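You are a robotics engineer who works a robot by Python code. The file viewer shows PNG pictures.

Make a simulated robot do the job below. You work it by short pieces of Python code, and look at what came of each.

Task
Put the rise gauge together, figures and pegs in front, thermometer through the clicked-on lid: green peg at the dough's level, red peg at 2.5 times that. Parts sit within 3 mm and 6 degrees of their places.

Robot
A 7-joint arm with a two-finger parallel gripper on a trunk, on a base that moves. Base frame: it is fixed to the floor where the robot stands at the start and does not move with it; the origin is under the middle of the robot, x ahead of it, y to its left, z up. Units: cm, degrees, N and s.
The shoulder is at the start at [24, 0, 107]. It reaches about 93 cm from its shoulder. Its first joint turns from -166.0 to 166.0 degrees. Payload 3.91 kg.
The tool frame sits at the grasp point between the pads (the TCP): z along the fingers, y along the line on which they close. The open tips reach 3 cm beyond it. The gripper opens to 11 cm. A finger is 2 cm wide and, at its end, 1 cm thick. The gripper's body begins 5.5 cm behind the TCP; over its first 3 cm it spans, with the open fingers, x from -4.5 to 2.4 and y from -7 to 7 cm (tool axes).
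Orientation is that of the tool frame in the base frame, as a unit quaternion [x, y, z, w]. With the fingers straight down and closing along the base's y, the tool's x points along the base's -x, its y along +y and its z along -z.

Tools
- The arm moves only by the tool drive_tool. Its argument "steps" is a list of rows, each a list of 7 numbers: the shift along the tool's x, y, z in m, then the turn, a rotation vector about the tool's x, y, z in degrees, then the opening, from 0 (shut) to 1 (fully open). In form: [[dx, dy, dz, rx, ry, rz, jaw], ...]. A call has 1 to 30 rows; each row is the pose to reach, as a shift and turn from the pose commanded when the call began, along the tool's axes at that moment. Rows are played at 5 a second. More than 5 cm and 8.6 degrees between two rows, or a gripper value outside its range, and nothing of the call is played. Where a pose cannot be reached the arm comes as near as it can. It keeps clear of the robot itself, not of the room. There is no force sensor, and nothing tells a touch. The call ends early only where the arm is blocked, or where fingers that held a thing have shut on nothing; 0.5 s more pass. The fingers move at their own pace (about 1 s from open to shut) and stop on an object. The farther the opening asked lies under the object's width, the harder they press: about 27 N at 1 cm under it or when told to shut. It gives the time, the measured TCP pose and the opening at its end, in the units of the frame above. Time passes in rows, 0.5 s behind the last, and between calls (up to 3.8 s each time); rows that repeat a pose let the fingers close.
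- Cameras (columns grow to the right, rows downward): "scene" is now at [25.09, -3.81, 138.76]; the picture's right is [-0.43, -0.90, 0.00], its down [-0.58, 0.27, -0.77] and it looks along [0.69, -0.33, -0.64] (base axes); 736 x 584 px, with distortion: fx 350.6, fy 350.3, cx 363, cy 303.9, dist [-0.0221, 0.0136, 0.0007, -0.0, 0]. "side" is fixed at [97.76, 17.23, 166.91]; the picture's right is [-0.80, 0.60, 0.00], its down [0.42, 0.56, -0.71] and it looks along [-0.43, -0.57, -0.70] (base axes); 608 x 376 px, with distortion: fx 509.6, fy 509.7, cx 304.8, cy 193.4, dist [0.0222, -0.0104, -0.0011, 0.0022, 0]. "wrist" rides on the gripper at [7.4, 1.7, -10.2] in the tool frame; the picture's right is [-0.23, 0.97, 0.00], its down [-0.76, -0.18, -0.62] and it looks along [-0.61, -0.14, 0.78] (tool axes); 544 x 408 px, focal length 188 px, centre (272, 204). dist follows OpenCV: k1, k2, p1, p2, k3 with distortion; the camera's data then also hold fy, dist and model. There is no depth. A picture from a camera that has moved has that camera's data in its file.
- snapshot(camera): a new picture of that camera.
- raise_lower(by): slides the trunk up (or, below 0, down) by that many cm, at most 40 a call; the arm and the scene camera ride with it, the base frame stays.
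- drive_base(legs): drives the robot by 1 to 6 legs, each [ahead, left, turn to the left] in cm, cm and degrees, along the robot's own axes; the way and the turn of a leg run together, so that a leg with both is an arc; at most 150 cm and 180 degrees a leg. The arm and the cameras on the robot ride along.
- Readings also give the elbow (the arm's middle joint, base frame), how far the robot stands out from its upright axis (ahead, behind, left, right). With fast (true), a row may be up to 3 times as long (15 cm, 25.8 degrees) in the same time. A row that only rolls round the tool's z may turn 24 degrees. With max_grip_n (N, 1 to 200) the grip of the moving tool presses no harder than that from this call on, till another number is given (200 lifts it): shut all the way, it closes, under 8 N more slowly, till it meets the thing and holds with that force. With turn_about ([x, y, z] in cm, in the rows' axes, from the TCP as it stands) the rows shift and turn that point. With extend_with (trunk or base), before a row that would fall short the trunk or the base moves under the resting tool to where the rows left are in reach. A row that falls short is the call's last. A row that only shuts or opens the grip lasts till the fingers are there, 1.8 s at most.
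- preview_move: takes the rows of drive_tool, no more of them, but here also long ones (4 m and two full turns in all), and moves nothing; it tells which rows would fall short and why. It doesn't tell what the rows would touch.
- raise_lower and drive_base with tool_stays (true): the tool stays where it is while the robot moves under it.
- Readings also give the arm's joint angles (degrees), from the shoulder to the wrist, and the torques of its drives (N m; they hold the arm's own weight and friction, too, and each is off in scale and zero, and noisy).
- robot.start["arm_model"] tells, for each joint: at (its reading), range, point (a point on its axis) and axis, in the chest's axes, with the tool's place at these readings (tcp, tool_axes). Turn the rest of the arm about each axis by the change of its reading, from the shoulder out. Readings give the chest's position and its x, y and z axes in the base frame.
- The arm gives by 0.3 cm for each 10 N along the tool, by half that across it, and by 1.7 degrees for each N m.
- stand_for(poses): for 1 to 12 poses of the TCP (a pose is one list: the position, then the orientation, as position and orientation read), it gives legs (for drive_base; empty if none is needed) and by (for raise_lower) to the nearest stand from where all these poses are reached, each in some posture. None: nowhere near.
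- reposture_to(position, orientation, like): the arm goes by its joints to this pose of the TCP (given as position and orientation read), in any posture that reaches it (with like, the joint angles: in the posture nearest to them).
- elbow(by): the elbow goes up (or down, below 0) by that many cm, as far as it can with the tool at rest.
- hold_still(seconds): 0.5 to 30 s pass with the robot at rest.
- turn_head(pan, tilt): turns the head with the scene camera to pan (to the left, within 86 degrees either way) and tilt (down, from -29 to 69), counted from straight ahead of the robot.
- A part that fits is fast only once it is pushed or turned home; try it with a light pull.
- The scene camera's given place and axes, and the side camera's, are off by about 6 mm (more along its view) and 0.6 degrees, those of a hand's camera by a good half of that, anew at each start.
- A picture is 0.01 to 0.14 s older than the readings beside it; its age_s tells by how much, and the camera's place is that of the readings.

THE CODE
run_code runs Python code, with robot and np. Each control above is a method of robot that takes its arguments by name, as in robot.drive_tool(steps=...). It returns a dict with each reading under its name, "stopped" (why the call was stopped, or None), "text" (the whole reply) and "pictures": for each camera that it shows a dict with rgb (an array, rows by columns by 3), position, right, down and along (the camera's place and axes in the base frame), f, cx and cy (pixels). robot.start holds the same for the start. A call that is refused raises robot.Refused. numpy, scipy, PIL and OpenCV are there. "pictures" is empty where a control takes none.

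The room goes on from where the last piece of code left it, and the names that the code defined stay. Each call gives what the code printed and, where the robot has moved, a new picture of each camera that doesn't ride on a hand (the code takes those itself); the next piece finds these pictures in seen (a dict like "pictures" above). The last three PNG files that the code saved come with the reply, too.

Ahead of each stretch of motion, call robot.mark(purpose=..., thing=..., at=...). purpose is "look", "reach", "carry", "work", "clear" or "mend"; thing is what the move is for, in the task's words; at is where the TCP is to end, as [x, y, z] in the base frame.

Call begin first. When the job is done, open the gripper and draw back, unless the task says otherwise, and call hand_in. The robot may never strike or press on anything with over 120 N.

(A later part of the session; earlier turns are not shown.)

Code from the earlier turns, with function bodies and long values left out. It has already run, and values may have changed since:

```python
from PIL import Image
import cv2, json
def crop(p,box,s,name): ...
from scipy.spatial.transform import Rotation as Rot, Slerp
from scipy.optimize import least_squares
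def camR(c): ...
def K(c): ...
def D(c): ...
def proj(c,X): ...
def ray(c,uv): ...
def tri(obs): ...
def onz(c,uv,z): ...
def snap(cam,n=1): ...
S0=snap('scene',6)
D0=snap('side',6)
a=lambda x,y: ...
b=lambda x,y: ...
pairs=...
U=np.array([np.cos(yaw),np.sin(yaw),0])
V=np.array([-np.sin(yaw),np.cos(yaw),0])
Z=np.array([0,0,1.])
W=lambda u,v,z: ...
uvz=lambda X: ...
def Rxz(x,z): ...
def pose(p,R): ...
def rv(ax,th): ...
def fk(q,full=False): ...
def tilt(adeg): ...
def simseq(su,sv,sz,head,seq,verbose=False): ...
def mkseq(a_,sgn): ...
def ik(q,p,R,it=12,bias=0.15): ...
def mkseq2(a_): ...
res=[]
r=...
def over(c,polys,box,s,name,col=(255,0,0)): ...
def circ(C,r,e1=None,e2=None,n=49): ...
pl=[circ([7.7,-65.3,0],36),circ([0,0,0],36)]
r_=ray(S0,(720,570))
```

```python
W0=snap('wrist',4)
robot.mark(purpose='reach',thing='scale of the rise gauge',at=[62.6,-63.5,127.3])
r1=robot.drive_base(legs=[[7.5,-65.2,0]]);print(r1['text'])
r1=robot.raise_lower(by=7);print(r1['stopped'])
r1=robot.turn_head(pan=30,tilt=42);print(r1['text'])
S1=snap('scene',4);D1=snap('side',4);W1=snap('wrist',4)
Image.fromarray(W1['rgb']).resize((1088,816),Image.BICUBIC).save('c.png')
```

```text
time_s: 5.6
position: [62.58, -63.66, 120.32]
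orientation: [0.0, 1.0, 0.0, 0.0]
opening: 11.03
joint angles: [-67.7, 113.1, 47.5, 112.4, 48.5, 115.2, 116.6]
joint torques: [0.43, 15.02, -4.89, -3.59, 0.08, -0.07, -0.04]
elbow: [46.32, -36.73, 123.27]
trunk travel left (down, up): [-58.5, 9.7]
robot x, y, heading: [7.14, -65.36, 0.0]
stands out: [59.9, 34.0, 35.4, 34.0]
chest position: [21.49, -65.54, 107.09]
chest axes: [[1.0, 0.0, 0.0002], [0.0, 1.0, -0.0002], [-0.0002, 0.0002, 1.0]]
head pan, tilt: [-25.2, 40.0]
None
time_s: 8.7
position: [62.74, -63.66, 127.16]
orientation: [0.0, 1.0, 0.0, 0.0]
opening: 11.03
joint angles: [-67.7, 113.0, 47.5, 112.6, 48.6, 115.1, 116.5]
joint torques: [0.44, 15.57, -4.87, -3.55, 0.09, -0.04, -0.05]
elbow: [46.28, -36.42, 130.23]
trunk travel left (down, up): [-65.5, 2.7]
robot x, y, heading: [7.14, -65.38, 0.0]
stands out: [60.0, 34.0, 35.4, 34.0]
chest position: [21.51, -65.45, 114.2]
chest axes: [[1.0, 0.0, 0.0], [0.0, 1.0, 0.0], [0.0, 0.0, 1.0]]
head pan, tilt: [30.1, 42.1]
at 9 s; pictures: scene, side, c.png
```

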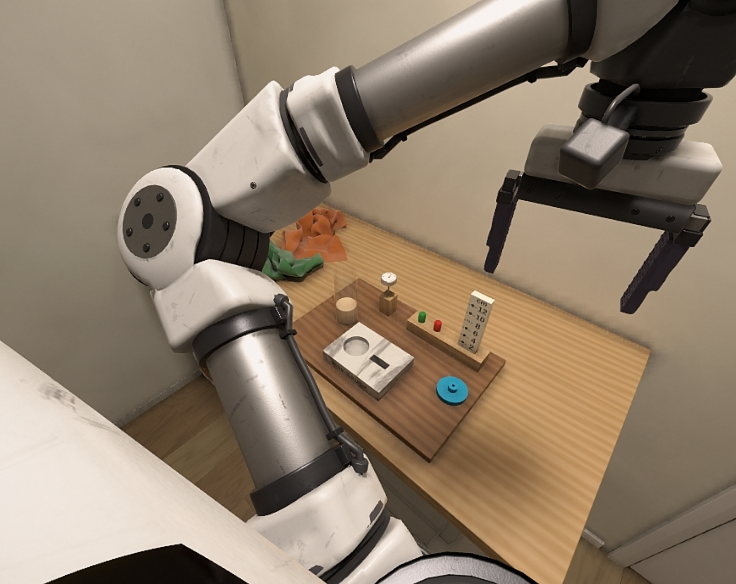

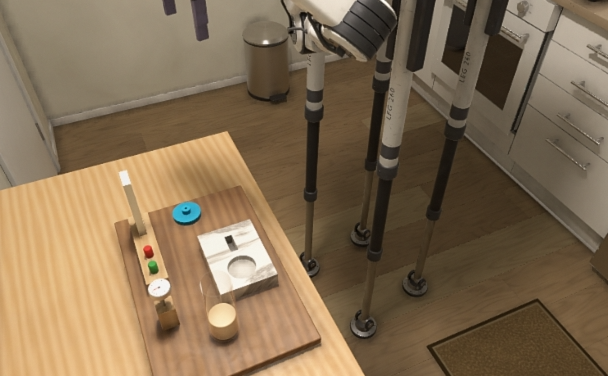

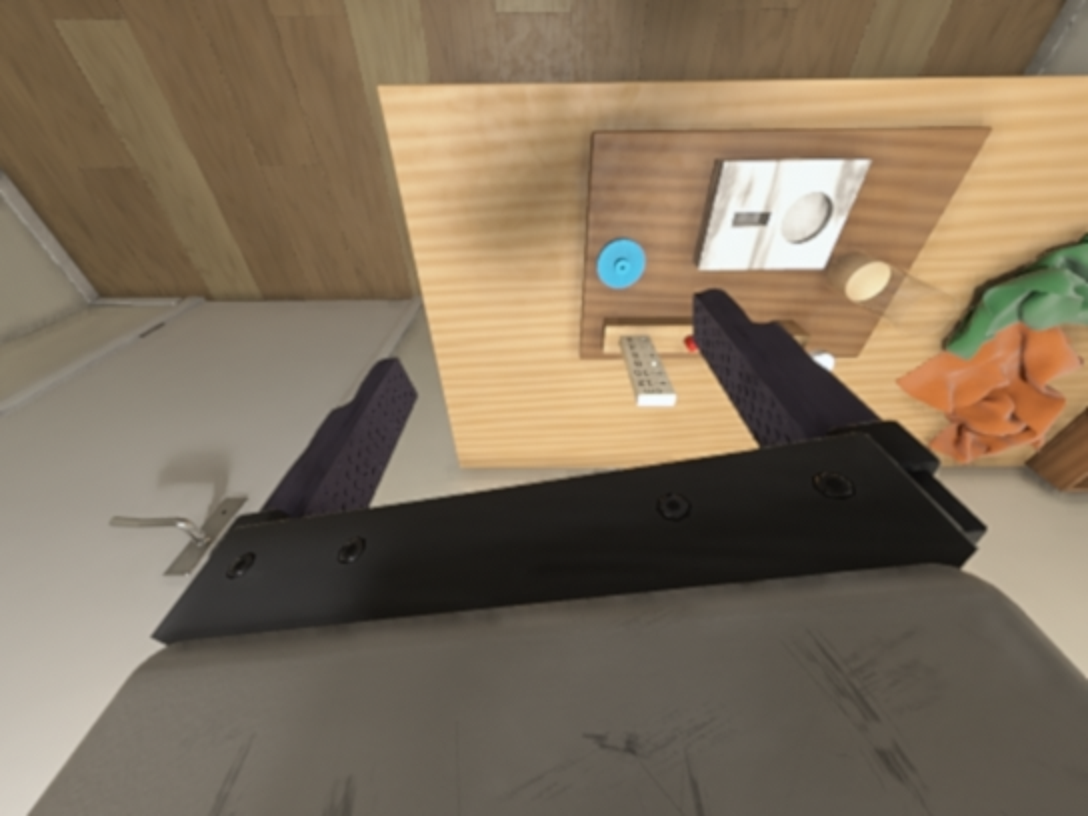

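```python
from scipy.interpolate import PchipInterpolator
cmd={'p':np.array([62.66,-63.66,127.24]),'R':Rot.from_quat([0,1,0,0]).as_matrix(),'j':1.0}
LOG=[];PICS={}
def rows_for(ps,Rs,js):
    return [list(map(float,np.r_[cmd['R'].T@(p-cmd['p'])/100,Rot.from_matrix(cmd['R'].T@R).as_rotvec(degrees=True),np.clip(j,0,1)])) for p,R,j in zip(ps,Rs,js)]
def path(wps,step=3.0,ang=7.0,ease=True):
    # wps: (p,R or None,opening cm or None)
    P=[cmd['p']];Rr=[cmd['R']];J=[cmd['j']]
    for p,R,o in wps:
        P.append(np.array(p,float));Rr.append(Rr[-1] if R is None else R);J.append(J[-1] if o is None else o/11.)
    P=np.array(P);RV=np.array([Rot.from_matrix(Rr[0].T@R).as_rotvec(degrees=True) for R in Rr])
    d=[max(np.linalg.norm(P[i+1]-P[i])/step,np.degrees(Rot.from_matrix(Rr[i].T@Rr[i+1]).magnitude())/ang,1e-3) for i in range(len(P)-1)]
    s=np.r_[0,np.cumsum(d)];f=PchipInterpolator(s,np.c_[[uvz(p) for p in P],RV,J])
    ss=np.linspace(0,s[-1],400);Y=f(ss);Rs=Rot.from_rotvec(Y[:,3:6],degrees=True)
    dd=np.maximum(np.maximum(np.linalg.norm(np.diff(Y[:,:3],axis=0),axis=1)/step,np.degrees((Rs[:-1].inv()*Rs[1:]).magnitude())/ang),1e-9)
    L=np.r_[0,np.cumsum(dd)];n=max(1,int(np.ceil(L[-1]-1e-4)))
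    w=np.ones(n)
    if ease and n>=3: w=np.r_[.5,np.ones(n-1),.5]
    Y=f(np.interp(np.cumsum(w)/w.sum()*L[-1],L,ss))
    return [W(*y[:3]) for y in Y],[Rr[0]@Rot.from_rotvec(y[3:6],degrees=True).as_matrix() for y in Y],list(Y[:,6])
def report(r):
    p=np.array(r['position']);R=Rot.from_quat(r['orientation']).as_matrix()
    print('t',r['time_s'],'cmd',uvz(cmd['p']),'err',uvz(p-cmd['p']),'rot',uvz(Rot.from_matrix(R@cmd['R'].T).as_rotvec(degrees=True)),'open',r['opening'],'stop',r['stopped'])
    print('   q',r['joint angles'],'tau',r['joint torques'])
def play(ps,Rs,js,**kw):
    global last
    r=robot.drive_tool(steps=rows_for(ps,Rs,js),**kw)
    cmd.update(p=ps[-1],R=Rs[-1],j=js[-1]);last=r
    LOG.append((dict(cmd),{k:v for k,v in r.items() if k!='pictures'}));report(r)
    if r['stopped']: print(r['text']);raise RuntimeError('stopped')
    return r
def go(wps,step=3.0,ang=7.0,ease=True,**kw): return play(*path(wps,step,ang,ease),**kw)
def prev(wps,step=3.0,ang=7.0): print(robot.preview_move(steps=rows_for(*path(wps,step,ang)))['text'])
def shots(name,n=3):
    PICS[name]={c:snap(c,n) for c in ('wrist','scene','side')};PICS[name]['cmd']=dict(cmd)
    PICS[name]['meas']=(np.array(last['position']),Rot.from_quat(last['orientation']).as_matrix(),last['opening'])
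    return PICS[name]
last=r1
shots('p1')
robot.mark(purpose='reach',thing='scale of the rise gauge',at=W(93,-36.8,105).tolist())
Rm=rv(Z,np.radians(40))@cmd['R'];RD=Rxz(-V,-Z)
go([(W(84,-40,117),Rm,8)])
p=shots('p2');crop(p['wrist'],(0,0,544,300),2.5,'a.png')
go([(W(93,-36.8,110.5),RD,5)])
p=shots('p3');crop(p['wrist'],(0,0,544,300),2.5,'b.png')
print(last['text'])
```

```text
t 10.8 cmd [ 84. -40. 117.] err [-0.009 -0.059  0.04 ] rot [-0.061  0.097 -0.014] open 7.89 stop None
   q [-69.5, 110.2, 68.6, 106.4, 63.9, 103.3, 96.1] tau [0.85, 19.03, -6.31, -2.89, 0.02, 0.06, -0.08]
t 13.0 cmd [ 93.  -36.8 110.5] err [0.017 0.026 0.02 ] rot [-0.144 -0.179  0.06 ] open 4.95 stop None
   q [-59.3, 109.6, 83.6, 92.3, 70.0, 95.2, 67.3] tau [0.78, 22.43, -7.2, -2.06, 0.12, -0.04, -0.08]
time_s: 13.0
position: [82.95, -55.89, 110.52]
orientation: [-0.627, 0.779, -0.002, 0.0]
opening: 4.95
joint angles: [-59.3, 109.6, 83.6, 92.3, 70.0, 95.2, 67.3]
joint torques: [0.78, 22.43, -7.2, -2.06, 0.12, -0.04, -0.08]
elbow: [52.03, -38.21, 126.54]
joints allow a turn about the tool's z of: [100.0, -240.0]
trunk travel left (down, up): [-65.5, 2.7]
robot x, y, heading: [7.14, -65.38, 0.0]
stands out: [81.4, 34.0, 34.7, 34.0]
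chest position: [21.57, -65.37, 114.06]
chest axes: [[1.0, 0.0, -0.0001], [0.0, 1.0, -0.0001], [0.0001, 0.0001, 1.0]]
head pan, tilt: [30.1, 42.1]
at 13 s; pictures: scene, side, a.png, b.png
```

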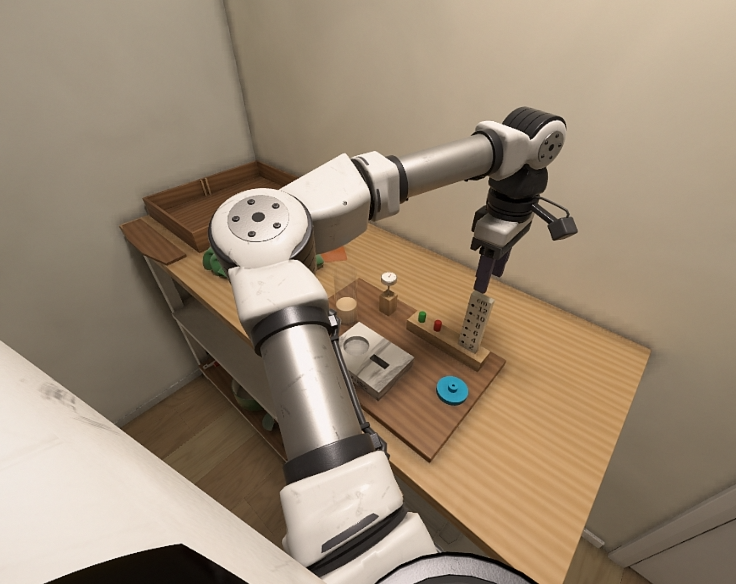

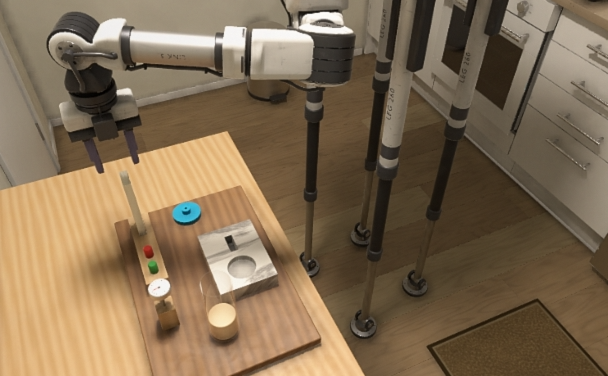

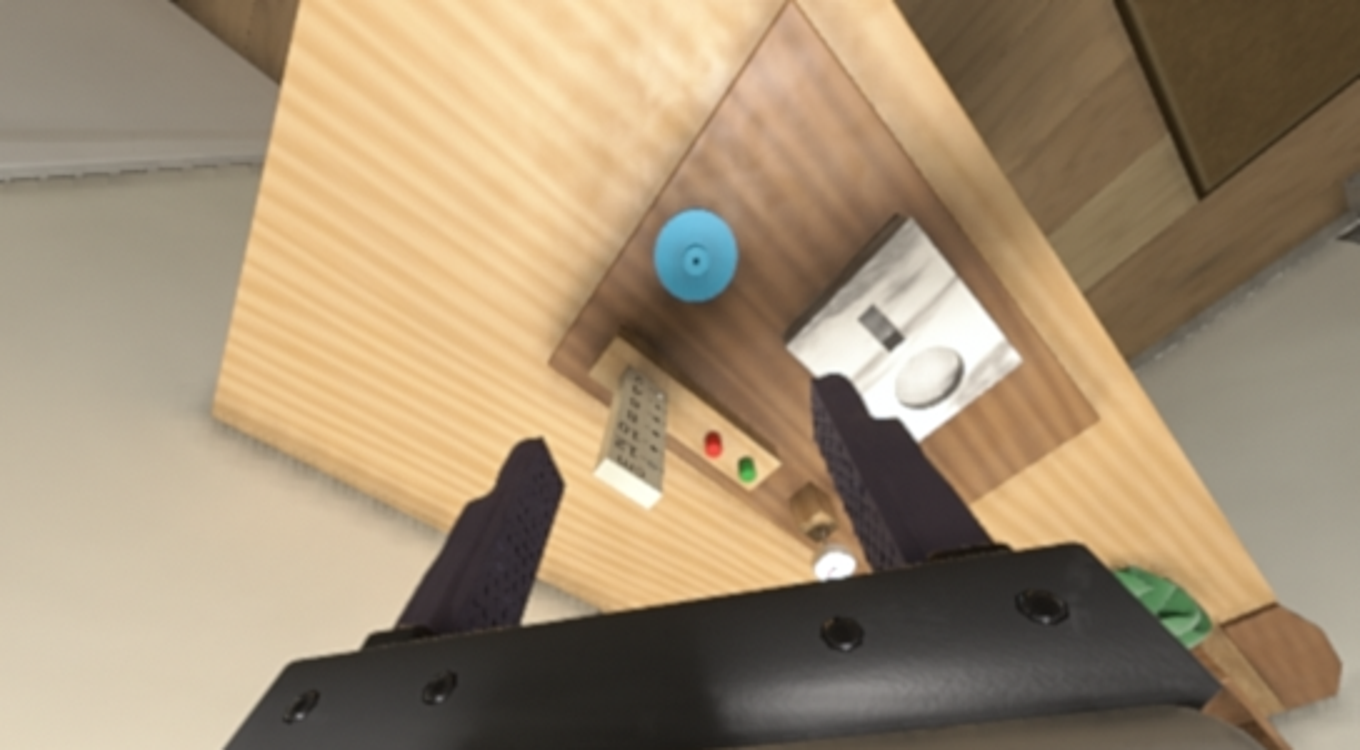

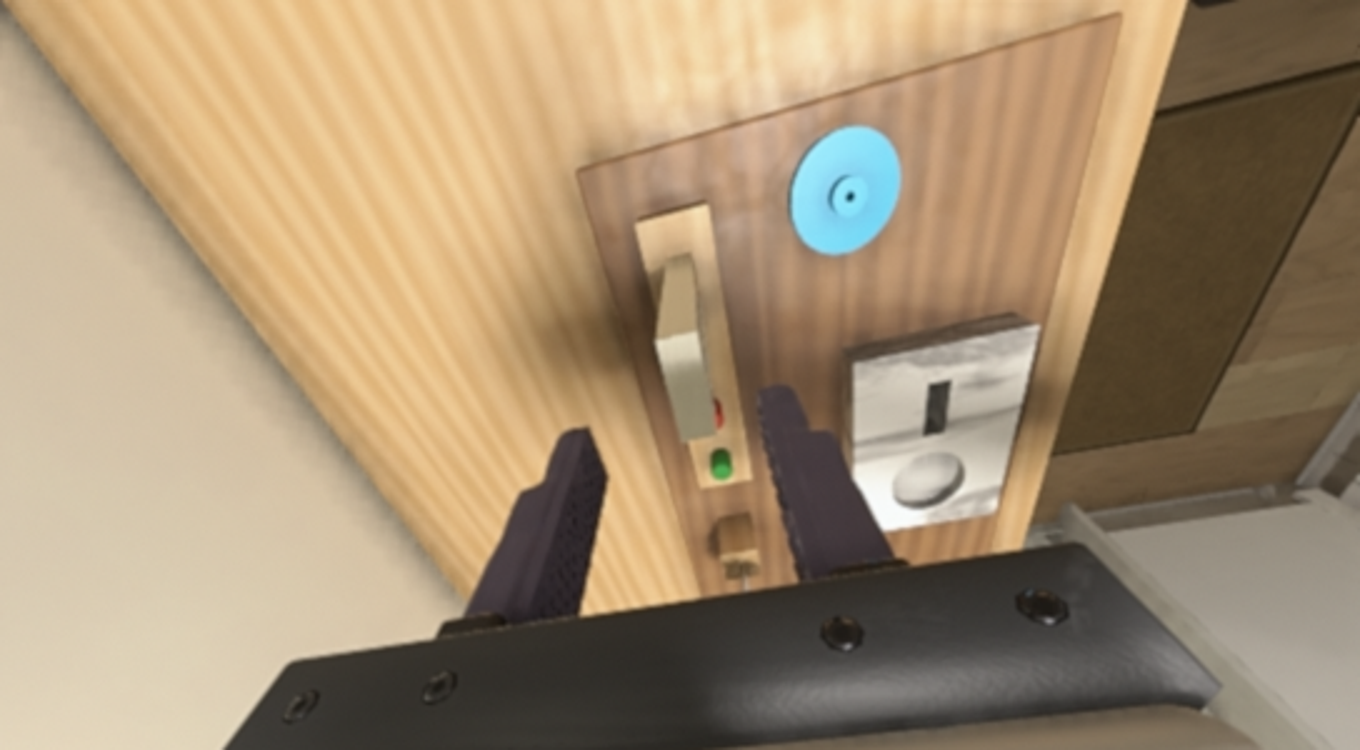

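```python
Rd=Rot.from_quat([0,1,0,0]).as_matrix()
for k,p in PICS.items():
    w=p['wrist'];c=p['cmd'];m=p['meas']
    print(k,c['R'].T@(w['position']-c['p']),m[1].T@(w['position']-m[0]),(camR(w)@m[1]).ravel(),p['scene']['position'],p['scene']['along'])
print(Rd.T@(W0['position']-robot.start['position']),(camR(W0)@Rd).ravel())
crop(PICS['p1']['wrist'],(280,50,510,215),5,'a.png')
crop(PICS['p1']['scene'],(290,255,520,470),5,'b.png')
crop(PICS['p3']['wrist'],(215,0,460,245),5,'c.png')
```

```text
p1 [  7.41   1.64 -10.12] [  7.49   1.64 -10.2 ] [-0.228  0.974 -0.    -0.761 -0.179 -0.623 -0.607 -0.142  0.782] [ 32.1  -60.99 145.57] [ 0.642  0.372 -0.67 ]
p2 [  7.294   1.701 -10.19 ] [  7.262   1.735 -10.135] [-0.227  0.974 -0.    -0.761 -0.178 -0.624 -0.608 -0.141  0.782] [ 32.11 -60.99 145.49] [ 0.642  0.372 -0.67 ]
p3 [  7.419   1.572 -10.04 ] [  7.468   1.565 -10.006] [-0.227  0.974 -0.002 -0.761 -0.179 -0.623 -0.608 -0.14   0.782] [ 32.12 -60.98 145.48] [ 0.642  0.372 -0.67 ]
[  7.25   1.73 -10.15] [-0.227  0.974  0.    -0.761 -0.177 -0.624 -0.608 -0.142  0.781]
at 13 s; pictures: a.png, b.png, c.png
```

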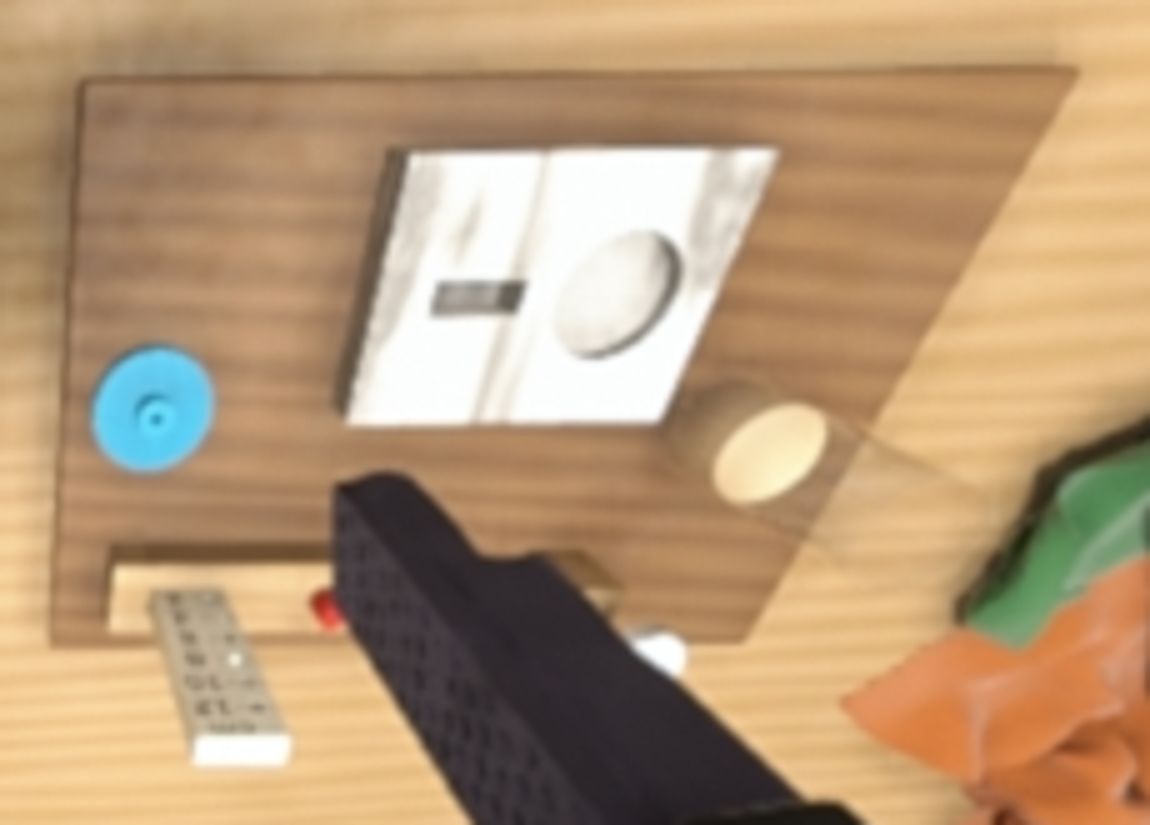

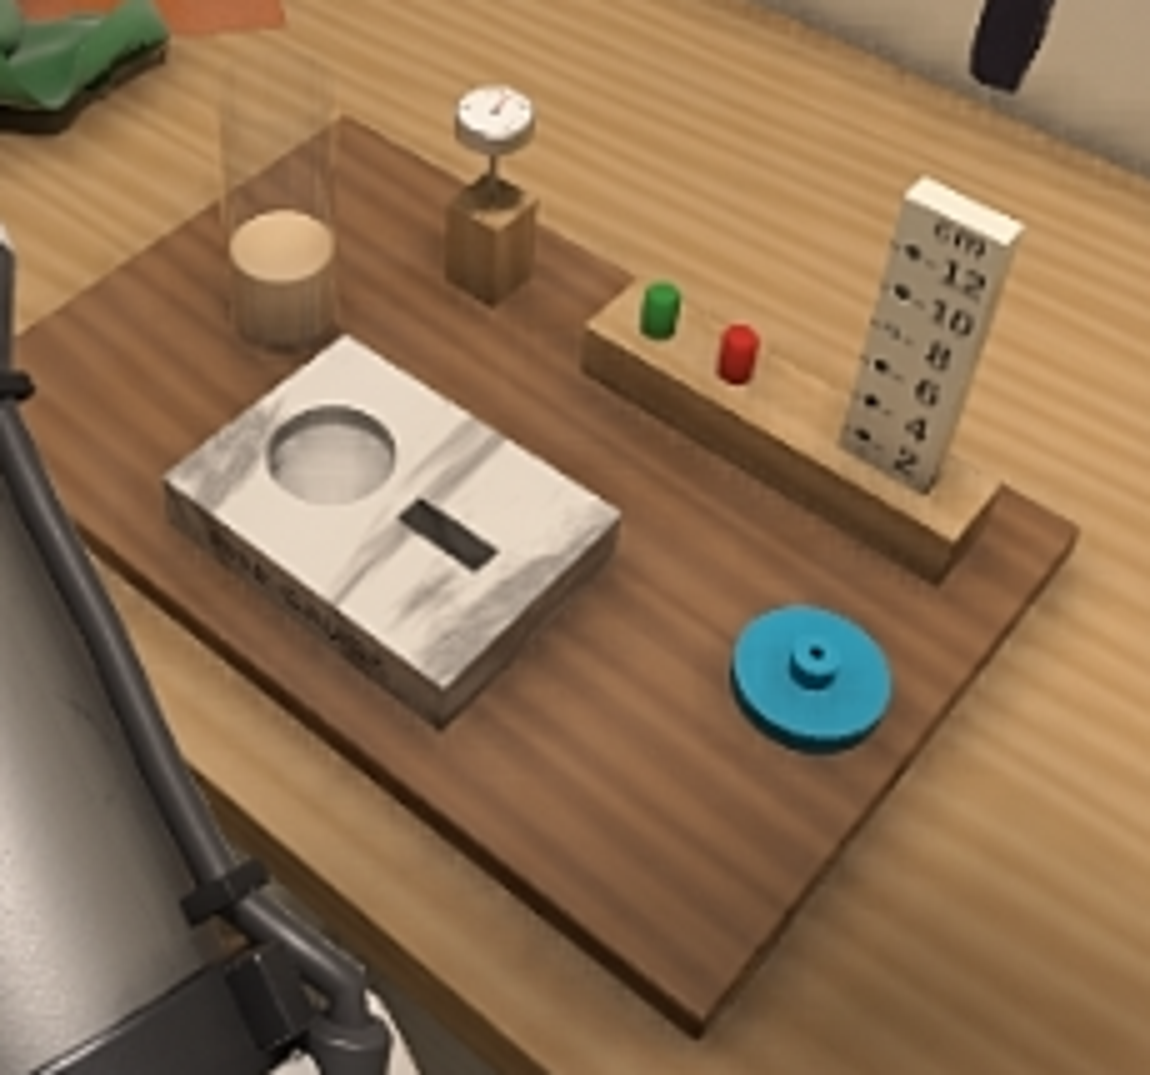

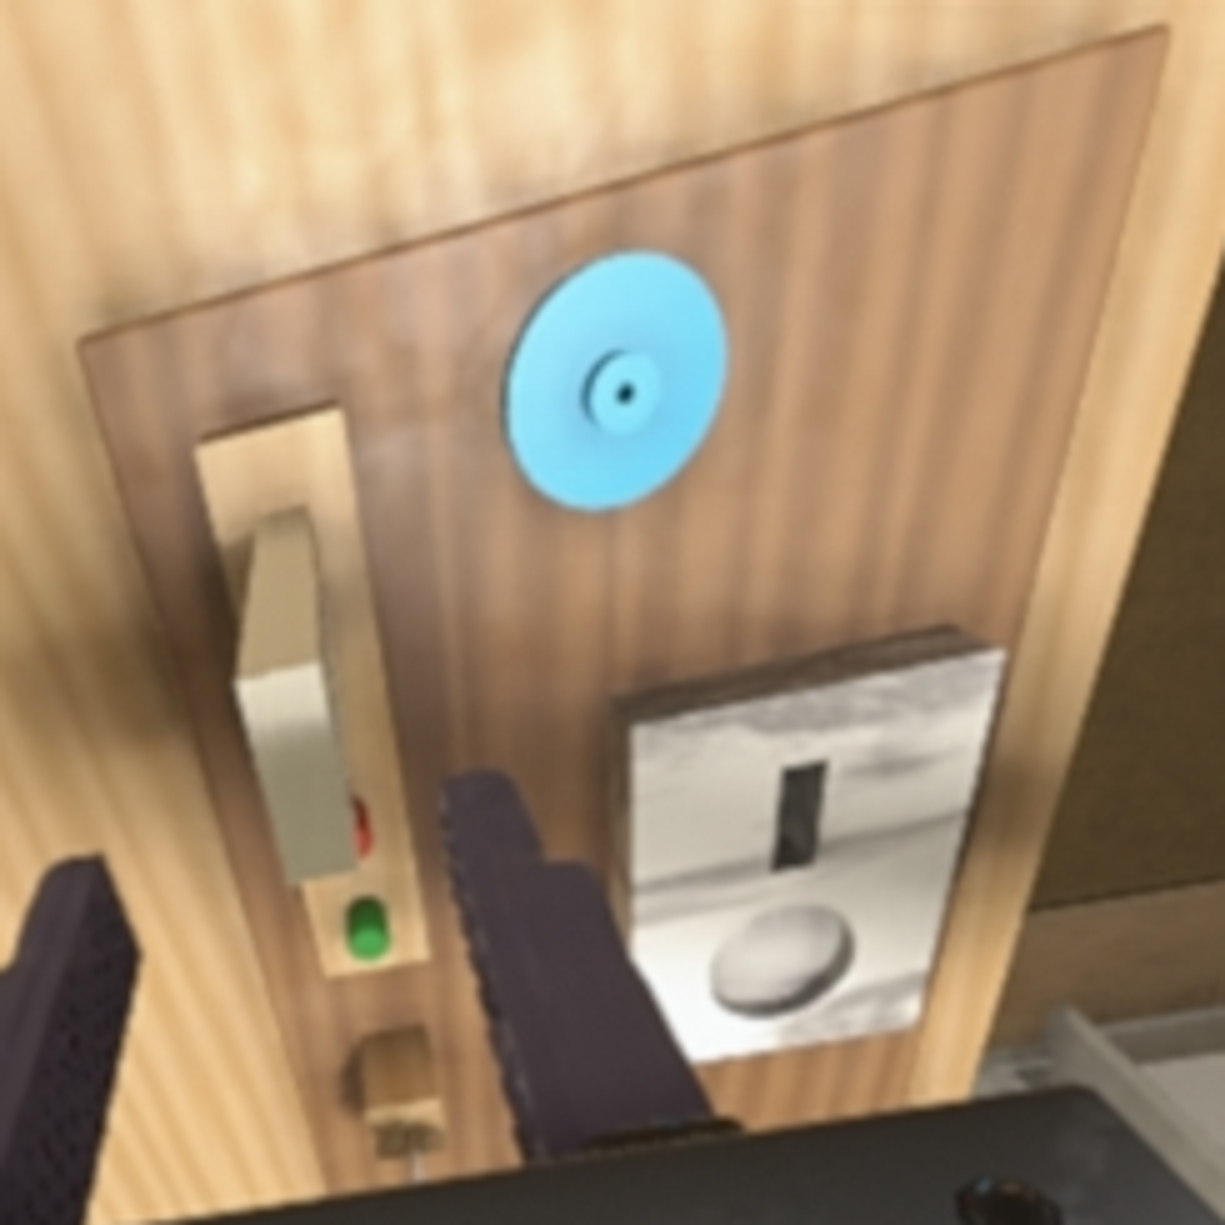

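```python
from scipy.ndimage import map_coordinates
B=np.array([U,V,Z]).T   # work frame -> base
RCT=np.array([[-0.2271,0.9739,0],[-0.761,-0.1775,-0.624],[-0.6077,-0.1417,0.7814]]);u_,_,v_=np.linalg.svd(RCT);RCT=u_@v_
TC=np.array([7.38,1.69,-10.16])
def toolpose(name):
    p=PICS[name];w=p['wrist']
    R=Rot.from_matrix([camR(w).T@RCT,p['meas'][1]]).mean().as_matrix()
    ps=[w['position']-R@TC,p['meas'][0]]
    if np.linalg.norm(np.mean(ps,0)-p['cmd']['p'])<.15 and not p.get('load'): ps.append(p['cmd']['p'])
    return B.T@np.mean(ps,0),B.T@R
TH={};PR={}
def par(n,v,s=None):
    TH[n]=np.atleast_1d(np.array(v,float))
    if s is not None: PR[n]=(TH[n].copy(),np.array(s,float))
    else: PR.pop(n,None)
def Rv(v): return cv2.Rodrigues(np.radians(np.array(v,float)))[0]
par('wm',np.zeros(6),[.35]*3+[.4]*3)
VW={}
def addw(name):
    p,R=toolpose(name);VW['w'+name]=dict(kind='w',p=p,R=R,c=PICS[name]['wrist'],tool=name);par('t'+name,np.zeros(6),[.04]*3+[.06]*3)
def tool(name,th=TH):
    v=VW['w'+name];d=th['t'+name];return v['p']+d[:3],Rv(d[3:])@v['R']
def addf(vn,c,pn):
    VW[vn]=dict(kind='f',c=c,pn=pn,p=B.T@c['position'],R=camR(c)@B)
    if pn not in TH: par(pn,np.zeros(6),[.7]*3+[.7]*3)
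def campose(vn,th=TH):
    v=VW[vn]
    if v['kind']=='w':
        p,R=tool(v['tool'],th);m=th['wm'];return p+R@(TC+m[:3]),Rv(m[3:])@RCT@R.T
    m=th[v['pn']];return v['p']+m[:3],Rv(m[3:])@v['R']
def pj(vn,X,th=TH,cp=None):
    C,R=cp or campose(vn,th);c=VW[vn]['c'];Y=(np.atleast_2d(X)-C)@R.T;x=Y[:,0]/Y[:,2];y=Y[:,1]/Y[:,2]
    if 'dist' in c:
        k1,k2,p1,p2,k3=c['dist'];r2=x*x+y*y;f=1+k1*r2+k2*r2*r2
        x,y=x*f+2*p1*x*y+p2*(r2+2*x*x),y*f+p1*(r2+2*y*y)+2*p2*x*y
    return np.c_[c['f']*x+c['cx'],c.get('fy',c['f'])*y+c['cy']]
def cam(vn):
    C,R=campose(vn);c=dict(VW[vn]['c']);c.update(position=C,right=R[0],down=R[1],along=R[2]);return c
for n in ('p1','p2','p3'): addw(n)
addf('S0',S0,'cS0');addf('S1',PICS['p1']['scene'],'cS1');addf('D0',D0,'cD')
def rect(b):  # u,v,z,yaw,du,dv -> FL,FR,BR,BL
    c=np.array([[-1,1],[-1,-1],[1,-1],[1,1]])*b[4:6]/2;t=np.radians(b[3]);c=c@np.array([[np.cos(t),np.sin(t)],[-np.sin(t),np.cos(t)]])
    return np.c_[c+b[:2],np.full(4,b[2])]
par('base',[78.2,-23.1,91.1,0,11,14.8]);par('slot',[78.2,-26.1,1.6,4.2]);par('rack',[93.1,-32,91.2,0,4,18]);par('board',[84,-23,87.9,0,27,41.5])
par('rul',[93.1,-36.8,104.9,0,1.4,4]);par('lidh',[83.6,-39.5,90.5]);par('thermo',[93.1,-16,98.3])
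RECT={'base':lambda t:rect(t['base']),'slot':lambda t:rect(np.r_[t['slot'][:2],t['base'][2:4],t['slot'][2:]]),'rack':lambda t:rect(t['rack']),'board':lambda t:rect(t['board']),'rul':lambda t:rect(t['rul'])}
CI={'FL':0,'FR':1,'BR':2,'BL':3}
def PF(n):
    if '_' in n: o,c=n.split('_');return lambda t:RECT[o](t)[CI[c]]
    return lambda t:t[n][:3]
PO=[];EO={}
def pts(vn,org,s,d,sig=.6):
    for n,(x,y) in d.items(): PO.append((vn,n,PF(n),np.array([org[0]+x/s-.5,org[1]+y/s-.5]),sig))
pts('wp1',(280,50),5,dict(base_FR=(409,152),base_FL=(779,149),base_BL=(663,423),base_BR=(346,424),board_FR=(85,84),board_FL=(1079,70),board_BL=(745,642),board_BR=(52,645),rack_FR=(115,565),rul_FR=(196,737),rul_FL=(289,736),rul_BL=(287,763),rul_BR=(195,764),lidh=(156,419),slot_FR=(438,283),slot_FL=(526,281),slot_BL=(517,314),slot_BR=(430,316)))
pts('wp2',(0,0),2.5,dict(base_FR=(912,218),base_FL=(1023,360),base_BR=(786,346),board_FL=(1099,420),board_BR=(550,362),rack_FL=(781,463),rack_BL=(751,490),lidh=(696,261),rul_FR=(602,459),rul_BR=(594,473),rul_FL=(661,493),rul_BL=(650,508),thermo=(834,566)))
pts('wp3',(215,0),5,dict(base_FR=(1005,648),base_BR=(632,724),base_FL=(918,1026),board_FR=(1169,27),board_BR=(80,346),rack_FR=(342,407),rack_BR=(197,444),rack_FL=(428,961),rack_BL=(327,977),lidh=(625,393),rul_FR=(319,662),rul_BR=(235,682),rul_FL=(356,872),rul_BL=(287,884),slot_FR=(829,761),slot_BR=(782,769),slot_FL=(815,865),slot_BL=(772,872)))
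pts('S1',(290,255),5,dict(base_BL=(346,336),base_BR=(620,515),base_FR=(444,688),base_FL=(164,478),board_FR=(702,1019),board_BR=(1079,526),board_BL=(343,115),rack_FL=(585,326),rack_FR=(950,545),lidh=(816,654),rul_FL=(906,195),rul_FR=(1007,245),rul_BR=(1024,228),rul_BL=(925,177),thermo=(496,110),slot_FL=(398,518),slot_BL=(422,497),slot_BR=(499,551),slot_FR=(475,573)))
ren={'lidhole':'lidh','boardFL':'board_FL','boardFR':'board_FR','rulTL':'rul_FL','rulTR':'rul_FR','rackFL':'rack_FL','rackFR':'rack_FR'}
for k,(p,q) in pairs.items():
    k=ren.get(k,k)
    if '_' in k or k in TH: pts('S0',(305,190),5,{k:p});pts('D0',(100,160),5,{k:q})
par('bias',[0,0,0],[.3]*3)
def bi(vn): return {'w':0,'S':1,'D':2}[vn[0]]
def resid(th,names,pos=None,eos=None):
    cps={};out=[]
    def cp(vn):
        if vn not in cps: cps[vn]=campose(vn,th)
        return cps[vn]
    for vn,n,f,uv,sig in (PO if pos is None else pos): out.append((pj(vn,f(th),th,cp(vn))[0]-uv)/sig)
    for (vn,n),(f,idx,uv,nr,sg,sig) in (EO if eos is None else eos).items():
        e=((pj(vn,f(th)[idx],th,cp(vn))-uv)*nr).sum(1)-sg*th['bias'][bi(vn)]
        e=np.sign(e)*.3*np.sqrt(np.log1p((e/.3)**2))
        out.append(e/sig)
    for n in names:
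        if n in PR: out.append((th[n]-PR[n][0])/PR[n][1])
    return np.concatenate(out)
def solve(names=None,show=True,pos=None,eos=None):
    names=names or list(TH);sz=np.cumsum([0]+[len(TH[n]) for n in names])
    def un(x):
        t=dict(TH);t.update({n:x[sz[i]:sz[i+1]] for i,n in enumerate(names)});return t
    s=least_squares(lambda x:resid(un(x),names,pos,eos),np.concatenate([TH[n] for n in names]),x_scale='jac',max_nfev=15,ftol=1e-5)
    TH.update(un(s.x));sd=np.sqrt(np.diag(np.linalg.pinv(s.jac.T@s.jac)))
    print('rms',np.sqrt(np.mean(s.fun**2)))
    if show:
        for i,n in enumerate(names):
            if show is True or n in show: print(n,TH[n],'+-',sd[sz[i]:sz[i+1]].round(2))
solve()
```

```text
rms 10.80538986220745
wm [ 5.562 -1.292 28.423 -2.199  4.207  2.311] +- [0.19 0.19 0.24 0.14 0.19 0.21]
tp1 [ 0.061 -0.159  0.406  0.05  -0.114 -0.   ] +- [0.04 0.04 0.04 0.05 0.06 0.06]
tp2 [-0.254  0.337 -0.123  0.809  0.654  0.079] +- [0.04 0.04 0.04 0.05 0.05 0.06]
tp3 [ 0.267 -0.216 -0.639 -0.299 -1.146 -0.087] +- [0.04 0.04 0.04 0.06 0.06 0.06]
cS0 [-8.672  1.307 14.687 22.31   5.919 -2.209] +- [0.54 0.54 0.45 0.23 0.23 0.24]
cS1 [-14.61   -3.011  -7.57    9.62   -0.805  -2.552] +- [0.47 0.42 0.39 0.22 0.24 0.23]
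cD [ 0.564 13.322 15.779 13.629 -2.586  2.579] +- [0.52 0.54 0.48 0.18 0.19 0.25]
base [ 75.096 -17.561  36.223  -0.684  17.42   23.354] +- [0.14 0.13 0.32 0.28 0.1  0.11]
slot [ 75.381 -22.926   4.173   6.153] +- [0.14 0.13 0.1  0.12]
rack [101.298 -31.365  31.578  -0.868   8.587  31.026] +- [0.17 0.16 0.36 0.32 0.15 0.17]
board [ 85.573 -18.647  27.776  -1.106  47.306  68.21 ] +- [0.16 0.15 0.36 0.24 0.22 0.24]
rul [ 99.194 -38.898  59.638   0.342   2.605   6.736] +- [0.16 0.15 0.29 0.63 0.08 0.08]
lidh [ 84.092 -44.273  29.786] +- [0.16 0.15 0.41]
thermo [98.99  -7.511 48.663] +- [0.2  0.19 0.35]
bias [0. 0. 0.] +- [0.3 0.3 0.3]
at 13 s; pictures: none, as the robot has not moved
```

```python
def reset():
    for n in PR: TH[n]=PR[n][0].copy()
    par('base',[78.2,-23.1,91.1,0,11,14.8]);par('slot',[78.2,-26.1,1.6,4.2]);par('rack',[93.1,-32,91.2,0,4,18]);par('board',[84,-23,87.9,0,27,41.5])
    par('rul',[93.1,-36.8,104.9,0,1.4,4]);par('lidh',[83.6,-39.5,90.5]);par('thermo',[93.1,-16,98.3])
reset()
for vn,n,f,uv,sig in PO: print(vn,n,(pj(vn,f(TH))[0]-uv).round(1),end=' | ')
for k,p in PICS.items(): print({a:b for a,b in p['wrist'].items() if a!='rgb'},p['wrist']['rgb'].shape)
```

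```text
wp1 base_FR [-2.1  5.3] | wp1 base_FL [-4.9  4.8] | wp1 base_BL [-4.6  2.9] | wp1 base_BR [-1.9  3.5] | wp1 board_FR [-1.6  5.9] | wp1 board_FL [-6.1  5.6] | wp1 board_BL [-2.2  0.6] | wp1 board_BR [-0.5  1.5] | wp1 rack_FR [-1.   3.4] | wp1 rul_FR [0.2 3.7] | wp1 rul_FL [0.  3.7] | wp1 rul_BL [-0.9  3.3] | wp1 rul_BR [-0.5  3.3] | wp1 lidh [-0.9  3.8] | wp1 slot_FR [-3.4  3.5] | wp1 slot_FL [-2.2  3.7] | wp1 slot_BL [-2.9  4.7] | wp1 slot_BR [-3.8  4.5] | wp2 base_FR [-4.8  4.6] | wp2 base_FL [-4.7  2.7] | wp2 base_BR [-2.9  4.1] | wp2 board_FL [-4.7  2. ] | wp2 board_BR [-0.7  2.8] | wp2 rack_FL [-1.8  2.8] | wp2 rack_BL [-2.1  2.8] | wp2 lidh [-2.2  4.7] | wp2 rul_FR [0.9 4.8] | wp2 rul_BR [-1.2  5.4] | wp2 rul_FL [-0.3  5.3] | wp2 rul_BL [-1.5  4.9] | wp2 thermo [-2.3  2.5] | wp3 base_FR [-3.7  1.3] | wp3 base_BR [-3.   1.9] | wp3 base_FL [-2.9 -0.4] | wp3 board_FR [-7.9  4.1] | wp3 board_BR [0.6 1.7] | wp3 rack_FR [-3.1  2.6] | wp3 rack_BR [-3.1  3.1] | wp3 rack_FL [-1.3  0.6] | wp3 rack_BL [-1.7  1.3] | wp3 lidh [-2.9  2.7] | wp3 rul_FR [-3.6  6. ] | wp3 rul_BR [-2.9  5.8] | wp3 rul_FL [-2.   4.5] | wp3 rul_BL [-2.3  4.9] | wp3 slot_FR [-2.7 -0.6] | wp3 slot_BR [-3.6 -0.1] | wp3 slot_FL [-2.6  0.7] | wp3 slot_BL [-3.4  1.1] | S1 base_BL [0.7 1.8] | S1 base_BR [0.9 2. ] | S1 base_FR [-0.2  2.9] | S1 base_FL [-0.1  2.1] | S1 board_FR [0. 3.] | S1 board_BR [-0.8  4.8] | S1 board_BL [-0.3  2.8] | S1 rack_FL [0.3 1.8] | S1 rack_FR [1.4 2.2] | S1 lidh [0.3 2.3] | S1 rul_FL [-0.2  1.4] | S1 rul_FR [0.1 1.5] | S1 rul_BR [0.5 1. ] | S1 rul_BL [-0.1  1.2] | S1 thermo [0.7 1.9] | S1 slot_FL [-0.6  2.5] | S1 slot_BL [-0.  2.] | S1 slot_BR [1.  2.6] | S1 slot_FR [0.5 3.2] | S0 base_BL [-0.2  0.4] | D0 base_BL [-0.7 -0.6] | S0 base_BR [-0.2  0.5] | D0 base_BR [-0.3 -0.3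] | S0 base_FR [-0.4  0.7] | D0 base_FR [ 0.1 -0.2] | S0 base_FL [-0.2  0. ] | D0 base_FL [ 0.5 -1.1] | S0 lidh [-0.4  0.6] | D0 lidh [-0.1 -0.2] | S0 thermo [-0.1  0.3] | D0 thermo [ 0.1 -0.3] | S0 board_FL [-0.5 -0.8] | D0 board_FL [ 0.1 -0.4] | S0 board_FR [-1.6  0.9] | D0 board_FR [-0.5  0.7] | S0 rul_FL [0.5 0.2] | D0 rul_FL [-0.1 -0.4] | S0 rul_FR [-0.5  0.5] | D0 rul_FR [-0.  -0.1] | S0 slot [-31.8 182.7] | D0 slot [ 28.6 183.2] | S0 rack_FL [0.2 0.5] | D0 rack_FL [ 0.8 -0.1] | S0 rack_FR [-0.4  0.5] | D0 rack_FR [-0.7 -0.8] | {'position': array([ 55.25, -62.02, 137.36]), 'right': array([0.228, 0.974, 0.   ]), 'down': array([ 0.761, -0.179,  0.623]), 'along': array([ 0.607, -0.142, -0.782]), 'f': 188.3, 'cx': 272.0, 'cy': 204.0, 'age_s': 0.075} (408, 544, 3)
{'position': array([ 66.77, -60.49, 127.19]), 'right': array([-0.452,  0.892,  0.001]), 'down': array([0.698, 0.353, 0.622]), 'along': array([ 0.555,  0.282, -0.783]), 'f': 188.3, 'cx': 272.0, 'cy': 204.0, 'age_s': 0.1} (408, 544, 3)
{'position': array([ 79.8 , -62.82, 120.54]), 'right': array([-0.903,  0.43 , -0.002]), 'down': array([0.336, 0.707, 0.622]), 'along': array([ 0.269,  0.561, -0.783]), 'f': 188.3, 'cx': 272.0, 'cy': 204.0, 'age_s': 0.071} (408, 544, 3)
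at 13 s; pictures: none, as the robot has not moved
```

```python
PO[:]=[p for p in PO if p[1]!='slot']
solve()
def seg(o,a_,b_,n=14,m=.12):
    s=np.linspace(m,1-m,n)[:,None]
    def f(t):
        r=RECT[o](t);return r[CI[a_]]*(1-s)+r[CI[b_]]*s
    return f
def edge(vn,n,f,rng=1.5,minc=9,sig=.3,sel=None,mask=True,store=None,pol=0):
    im=VW[vn]['c']['rgb'].astype(float);uv=pj(vn,f(TH));tg=np.gradient(uv,axis=0);sp=np.linalg.norm(tg,axis=1);tg/=sp[:,None];nr=np.c_[-tg[:,1],tg[:,0]]
    s=np.arange(-rng-2,rng+2.01,.1);idx=[];out=[];sgs=[]
    from scipy.ndimage import spline_filter,gaussian_filter1d
    if 'sp' not in VW[vn]: VW[vn]['sp']=[spline_filter(im[...,k]) for k in range(3)]
    for i in range(len(uv)):
        if sel is not None and not sel[i]: continue
        if not(4<uv[i,0]<im.shape[1]-5 and 4<uv[i,1]<im.shape[0]-5): continue
        pr=0
        for o in (-.6,0,.6):
            q=uv[i]+o*tg[i]+s[:,None]*nr[i];pr=pr+np.array([map_coordinates(VW[vn]['sp'][k],[q[:,1],q[:,0]],prefilter=False) for k in range(3)])/3
        if mask and ((pr.max(0)<85)&(pr[2]>pr[1]+2)).sum()>3: continue
        g=gaussian_filter1d(pr,4,axis=1,order=1)*10;gm=np.sqrt((g**2).mean(0))
        if pol: gm=gm*(np.sign(g.mean(0))==pol)
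        k=20+np.argmax(gm[20:-20])
        if k in (20,len(s)-21) or gm[k]<minc: continue
        d=.5*(gm[k-1]-gm[k+1])/(gm[k-1]-2*gm[k]+gm[k+1])
        idx.append(i);out.append(uv[i]+(s[k]+.1*d)*nr[i]);sgs.append(np.clip(g[:,k].mean()/40,-1,1))
    st=EO if store is None else store
    if len(idx)>=2: st[(vn,n)]=(f,np.array(idx),np.array(out),nr[idx],np.array(sgs),sig*max(1,np.sqrt(2.5/sp.mean())))
    else: st.pop((vn,n),None)
    return len(idx)
SD={'F':('FL','FR'),'R':('FR','BR'),'B':('BR','BL'),'L':('BL','FL')}
def redges(vn,o,sides='FRBL',**kw): return [edge(vn,o+s,seg(o,*SD[s],n=14 if o not in('slot','rul') else 6,m=.12 if o not in('slot','rul') else .28),**kw) for s in sides]
for it in range(2):
    for vn in VW:
        for o in ('base','slot','rul','rack'): redges(vn,o,'FRBL' if (o!='rack' or vn[0]=='w') else 'FL',rng=1.2)
    solve(show=it==1)
def loop(r): return np.r_[r,r[:1]]
def model(): return [loop(RECT[o](TH)) for o in RECT]
over(cam('wp3'),model(),(215,0,460,245),5,'a.png');over(cam('wp2'),model(),(205,70,430,240),5,'b.png');over(cam('D0'),model(),(100,160,330,376),5,'c.png');
```

```text
rms 0.4881802514144935
wm [-0.487  0.164  0.114  0.129  0.105  0.316] +- [0.14 0.13 0.29 0.15 0.2  0.2 ]
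tp1 [-0.009 -0.001 -0.004 -0.003  0.021  0.006] +- [0.04 0.04 0.04 0.06 0.06 0.06]
tp2 [ 0.029  0.013  0.008  0.009 -0.049 -0.004] +- [0.03 0.03 0.04 0.05 0.06 0.06]
tp3 [-0.017 -0.012 -0.006 -0.016  0.024  0.001] +- [0.04 0.04 0.04 0.06 0.06 0.06]
cS0 [-0.118  0.118  0.039  0.176  0.061 -0.393] +- [0.39 0.41 0.45 0.32 0.32 0.22]
cS1 [-0.481  0.102  0.205  0.341  0.032 -0.362] +- [0.35 0.3  0.36 0.26 0.29 0.23]
cD [-0.519  0.03   0.222  0.075 -0.007  0.329] +- [0.45 0.41 0.44 0.24 0.25 0.26]
base [ 77.693 -22.797  91.189   0.102  10.896  14.896] +- [0.09 0.08 0.36 0.28 0.07 0.09]
slot [ 77.733 -25.766   1.404   3.919] +- [0.08 0.08 0.06 0.07]
rack [ 92.598 -31.725  91.132  -0.348   3.938  17.962] +- [0.1  0.1  0.37 0.31 0.08 0.11]
board [ 83.652 -22.749  88.062   0.035  27.457  41.474] +- [0.09 0.1  0.37 0.24 0.15 0.2 ]
rul [ 92.646 -36.715 104.727  -0.119   1.34    3.991] +- [0.11 0.1  0.33 0.61 0.04 0.05]
lidh [ 83.16  -39.263  90.405] +- [0.1  0.1  0.38]
thermo [ 92.574 -15.765  98.314] +- [0.13 0.14 0.35]
bias [0. 0. 0.] +- [0.3 0.3 0.3]
rms 0.39486982831877565
rms 0.3974352018891848
wm [-0.452  0.048  0.124  0.173 -0.041  0.295] +- [0.1  0.1  0.27 0.08 0.16 0.18]
tp1 [-0.009 -0.003 -0.001 -0.007  0.029 -0.011] +- [0.04 0.04 0.04 0.05 0.06 0.05]
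tp2 [ 0.029  0.014 -0.014  0.006 -0.068 -0.016] +- [0.03 0.03 0.03 0.05 0.05 0.05]
tp3 [-0.016 -0.013  0.014 -0.015  0.047  0.032] +- [0.04 0.04 0.03 0.05 0.05 0.05]
cS0 [-0.152  0.409  0.281  0.271 -0.05  -0.321] +- [0.26 0.31 0.34 0.16 0.24 0.17]
cS1 [-0.559  0.003  0.235  0.258  0.051 -0.371] +- [0.22 0.22 0.29 0.14 0.21 0.16]
cD [-0.412  0.151 -0.017 -0.094 -0.009  0.393] +- [0.34 0.31 0.34 0.16 0.19 0.18]
base [ 77.729 -22.751  91.199   0.022  10.931  14.949] +- [0.07 0.07 0.32 0.23 0.04 0.06]
slot [ 77.737 -25.754   1.502   4.047] +- [0.06 0.07 0.02 0.04]
rack [ 92.69  -31.706  91.166   0.041   3.983  17.923] +- [0.08 0.09 0.32 0.23 0.03 0.07]
board [ 83.666 -22.721  88.086   0.068  27.482  41.554] +- [0.08 0.08 0.33 0.23 0.12 0.16]
rul [ 92.707 -36.709 104.728   0.028   1.391   3.979] +- [0.09 0.09 0.29 0.49 0.02 0.03]
lidh [ 83.192 -39.27   90.409] +- [0.09 0.08 0.33]
thermo [ 92.611 -15.705  98.316] +- [0.12 0.12 0.32]
bias [0.313 0.054 0.119] +- [0.05 0.04 0.06]
at 13 s; pictures: a.png, b.png, c.png
```

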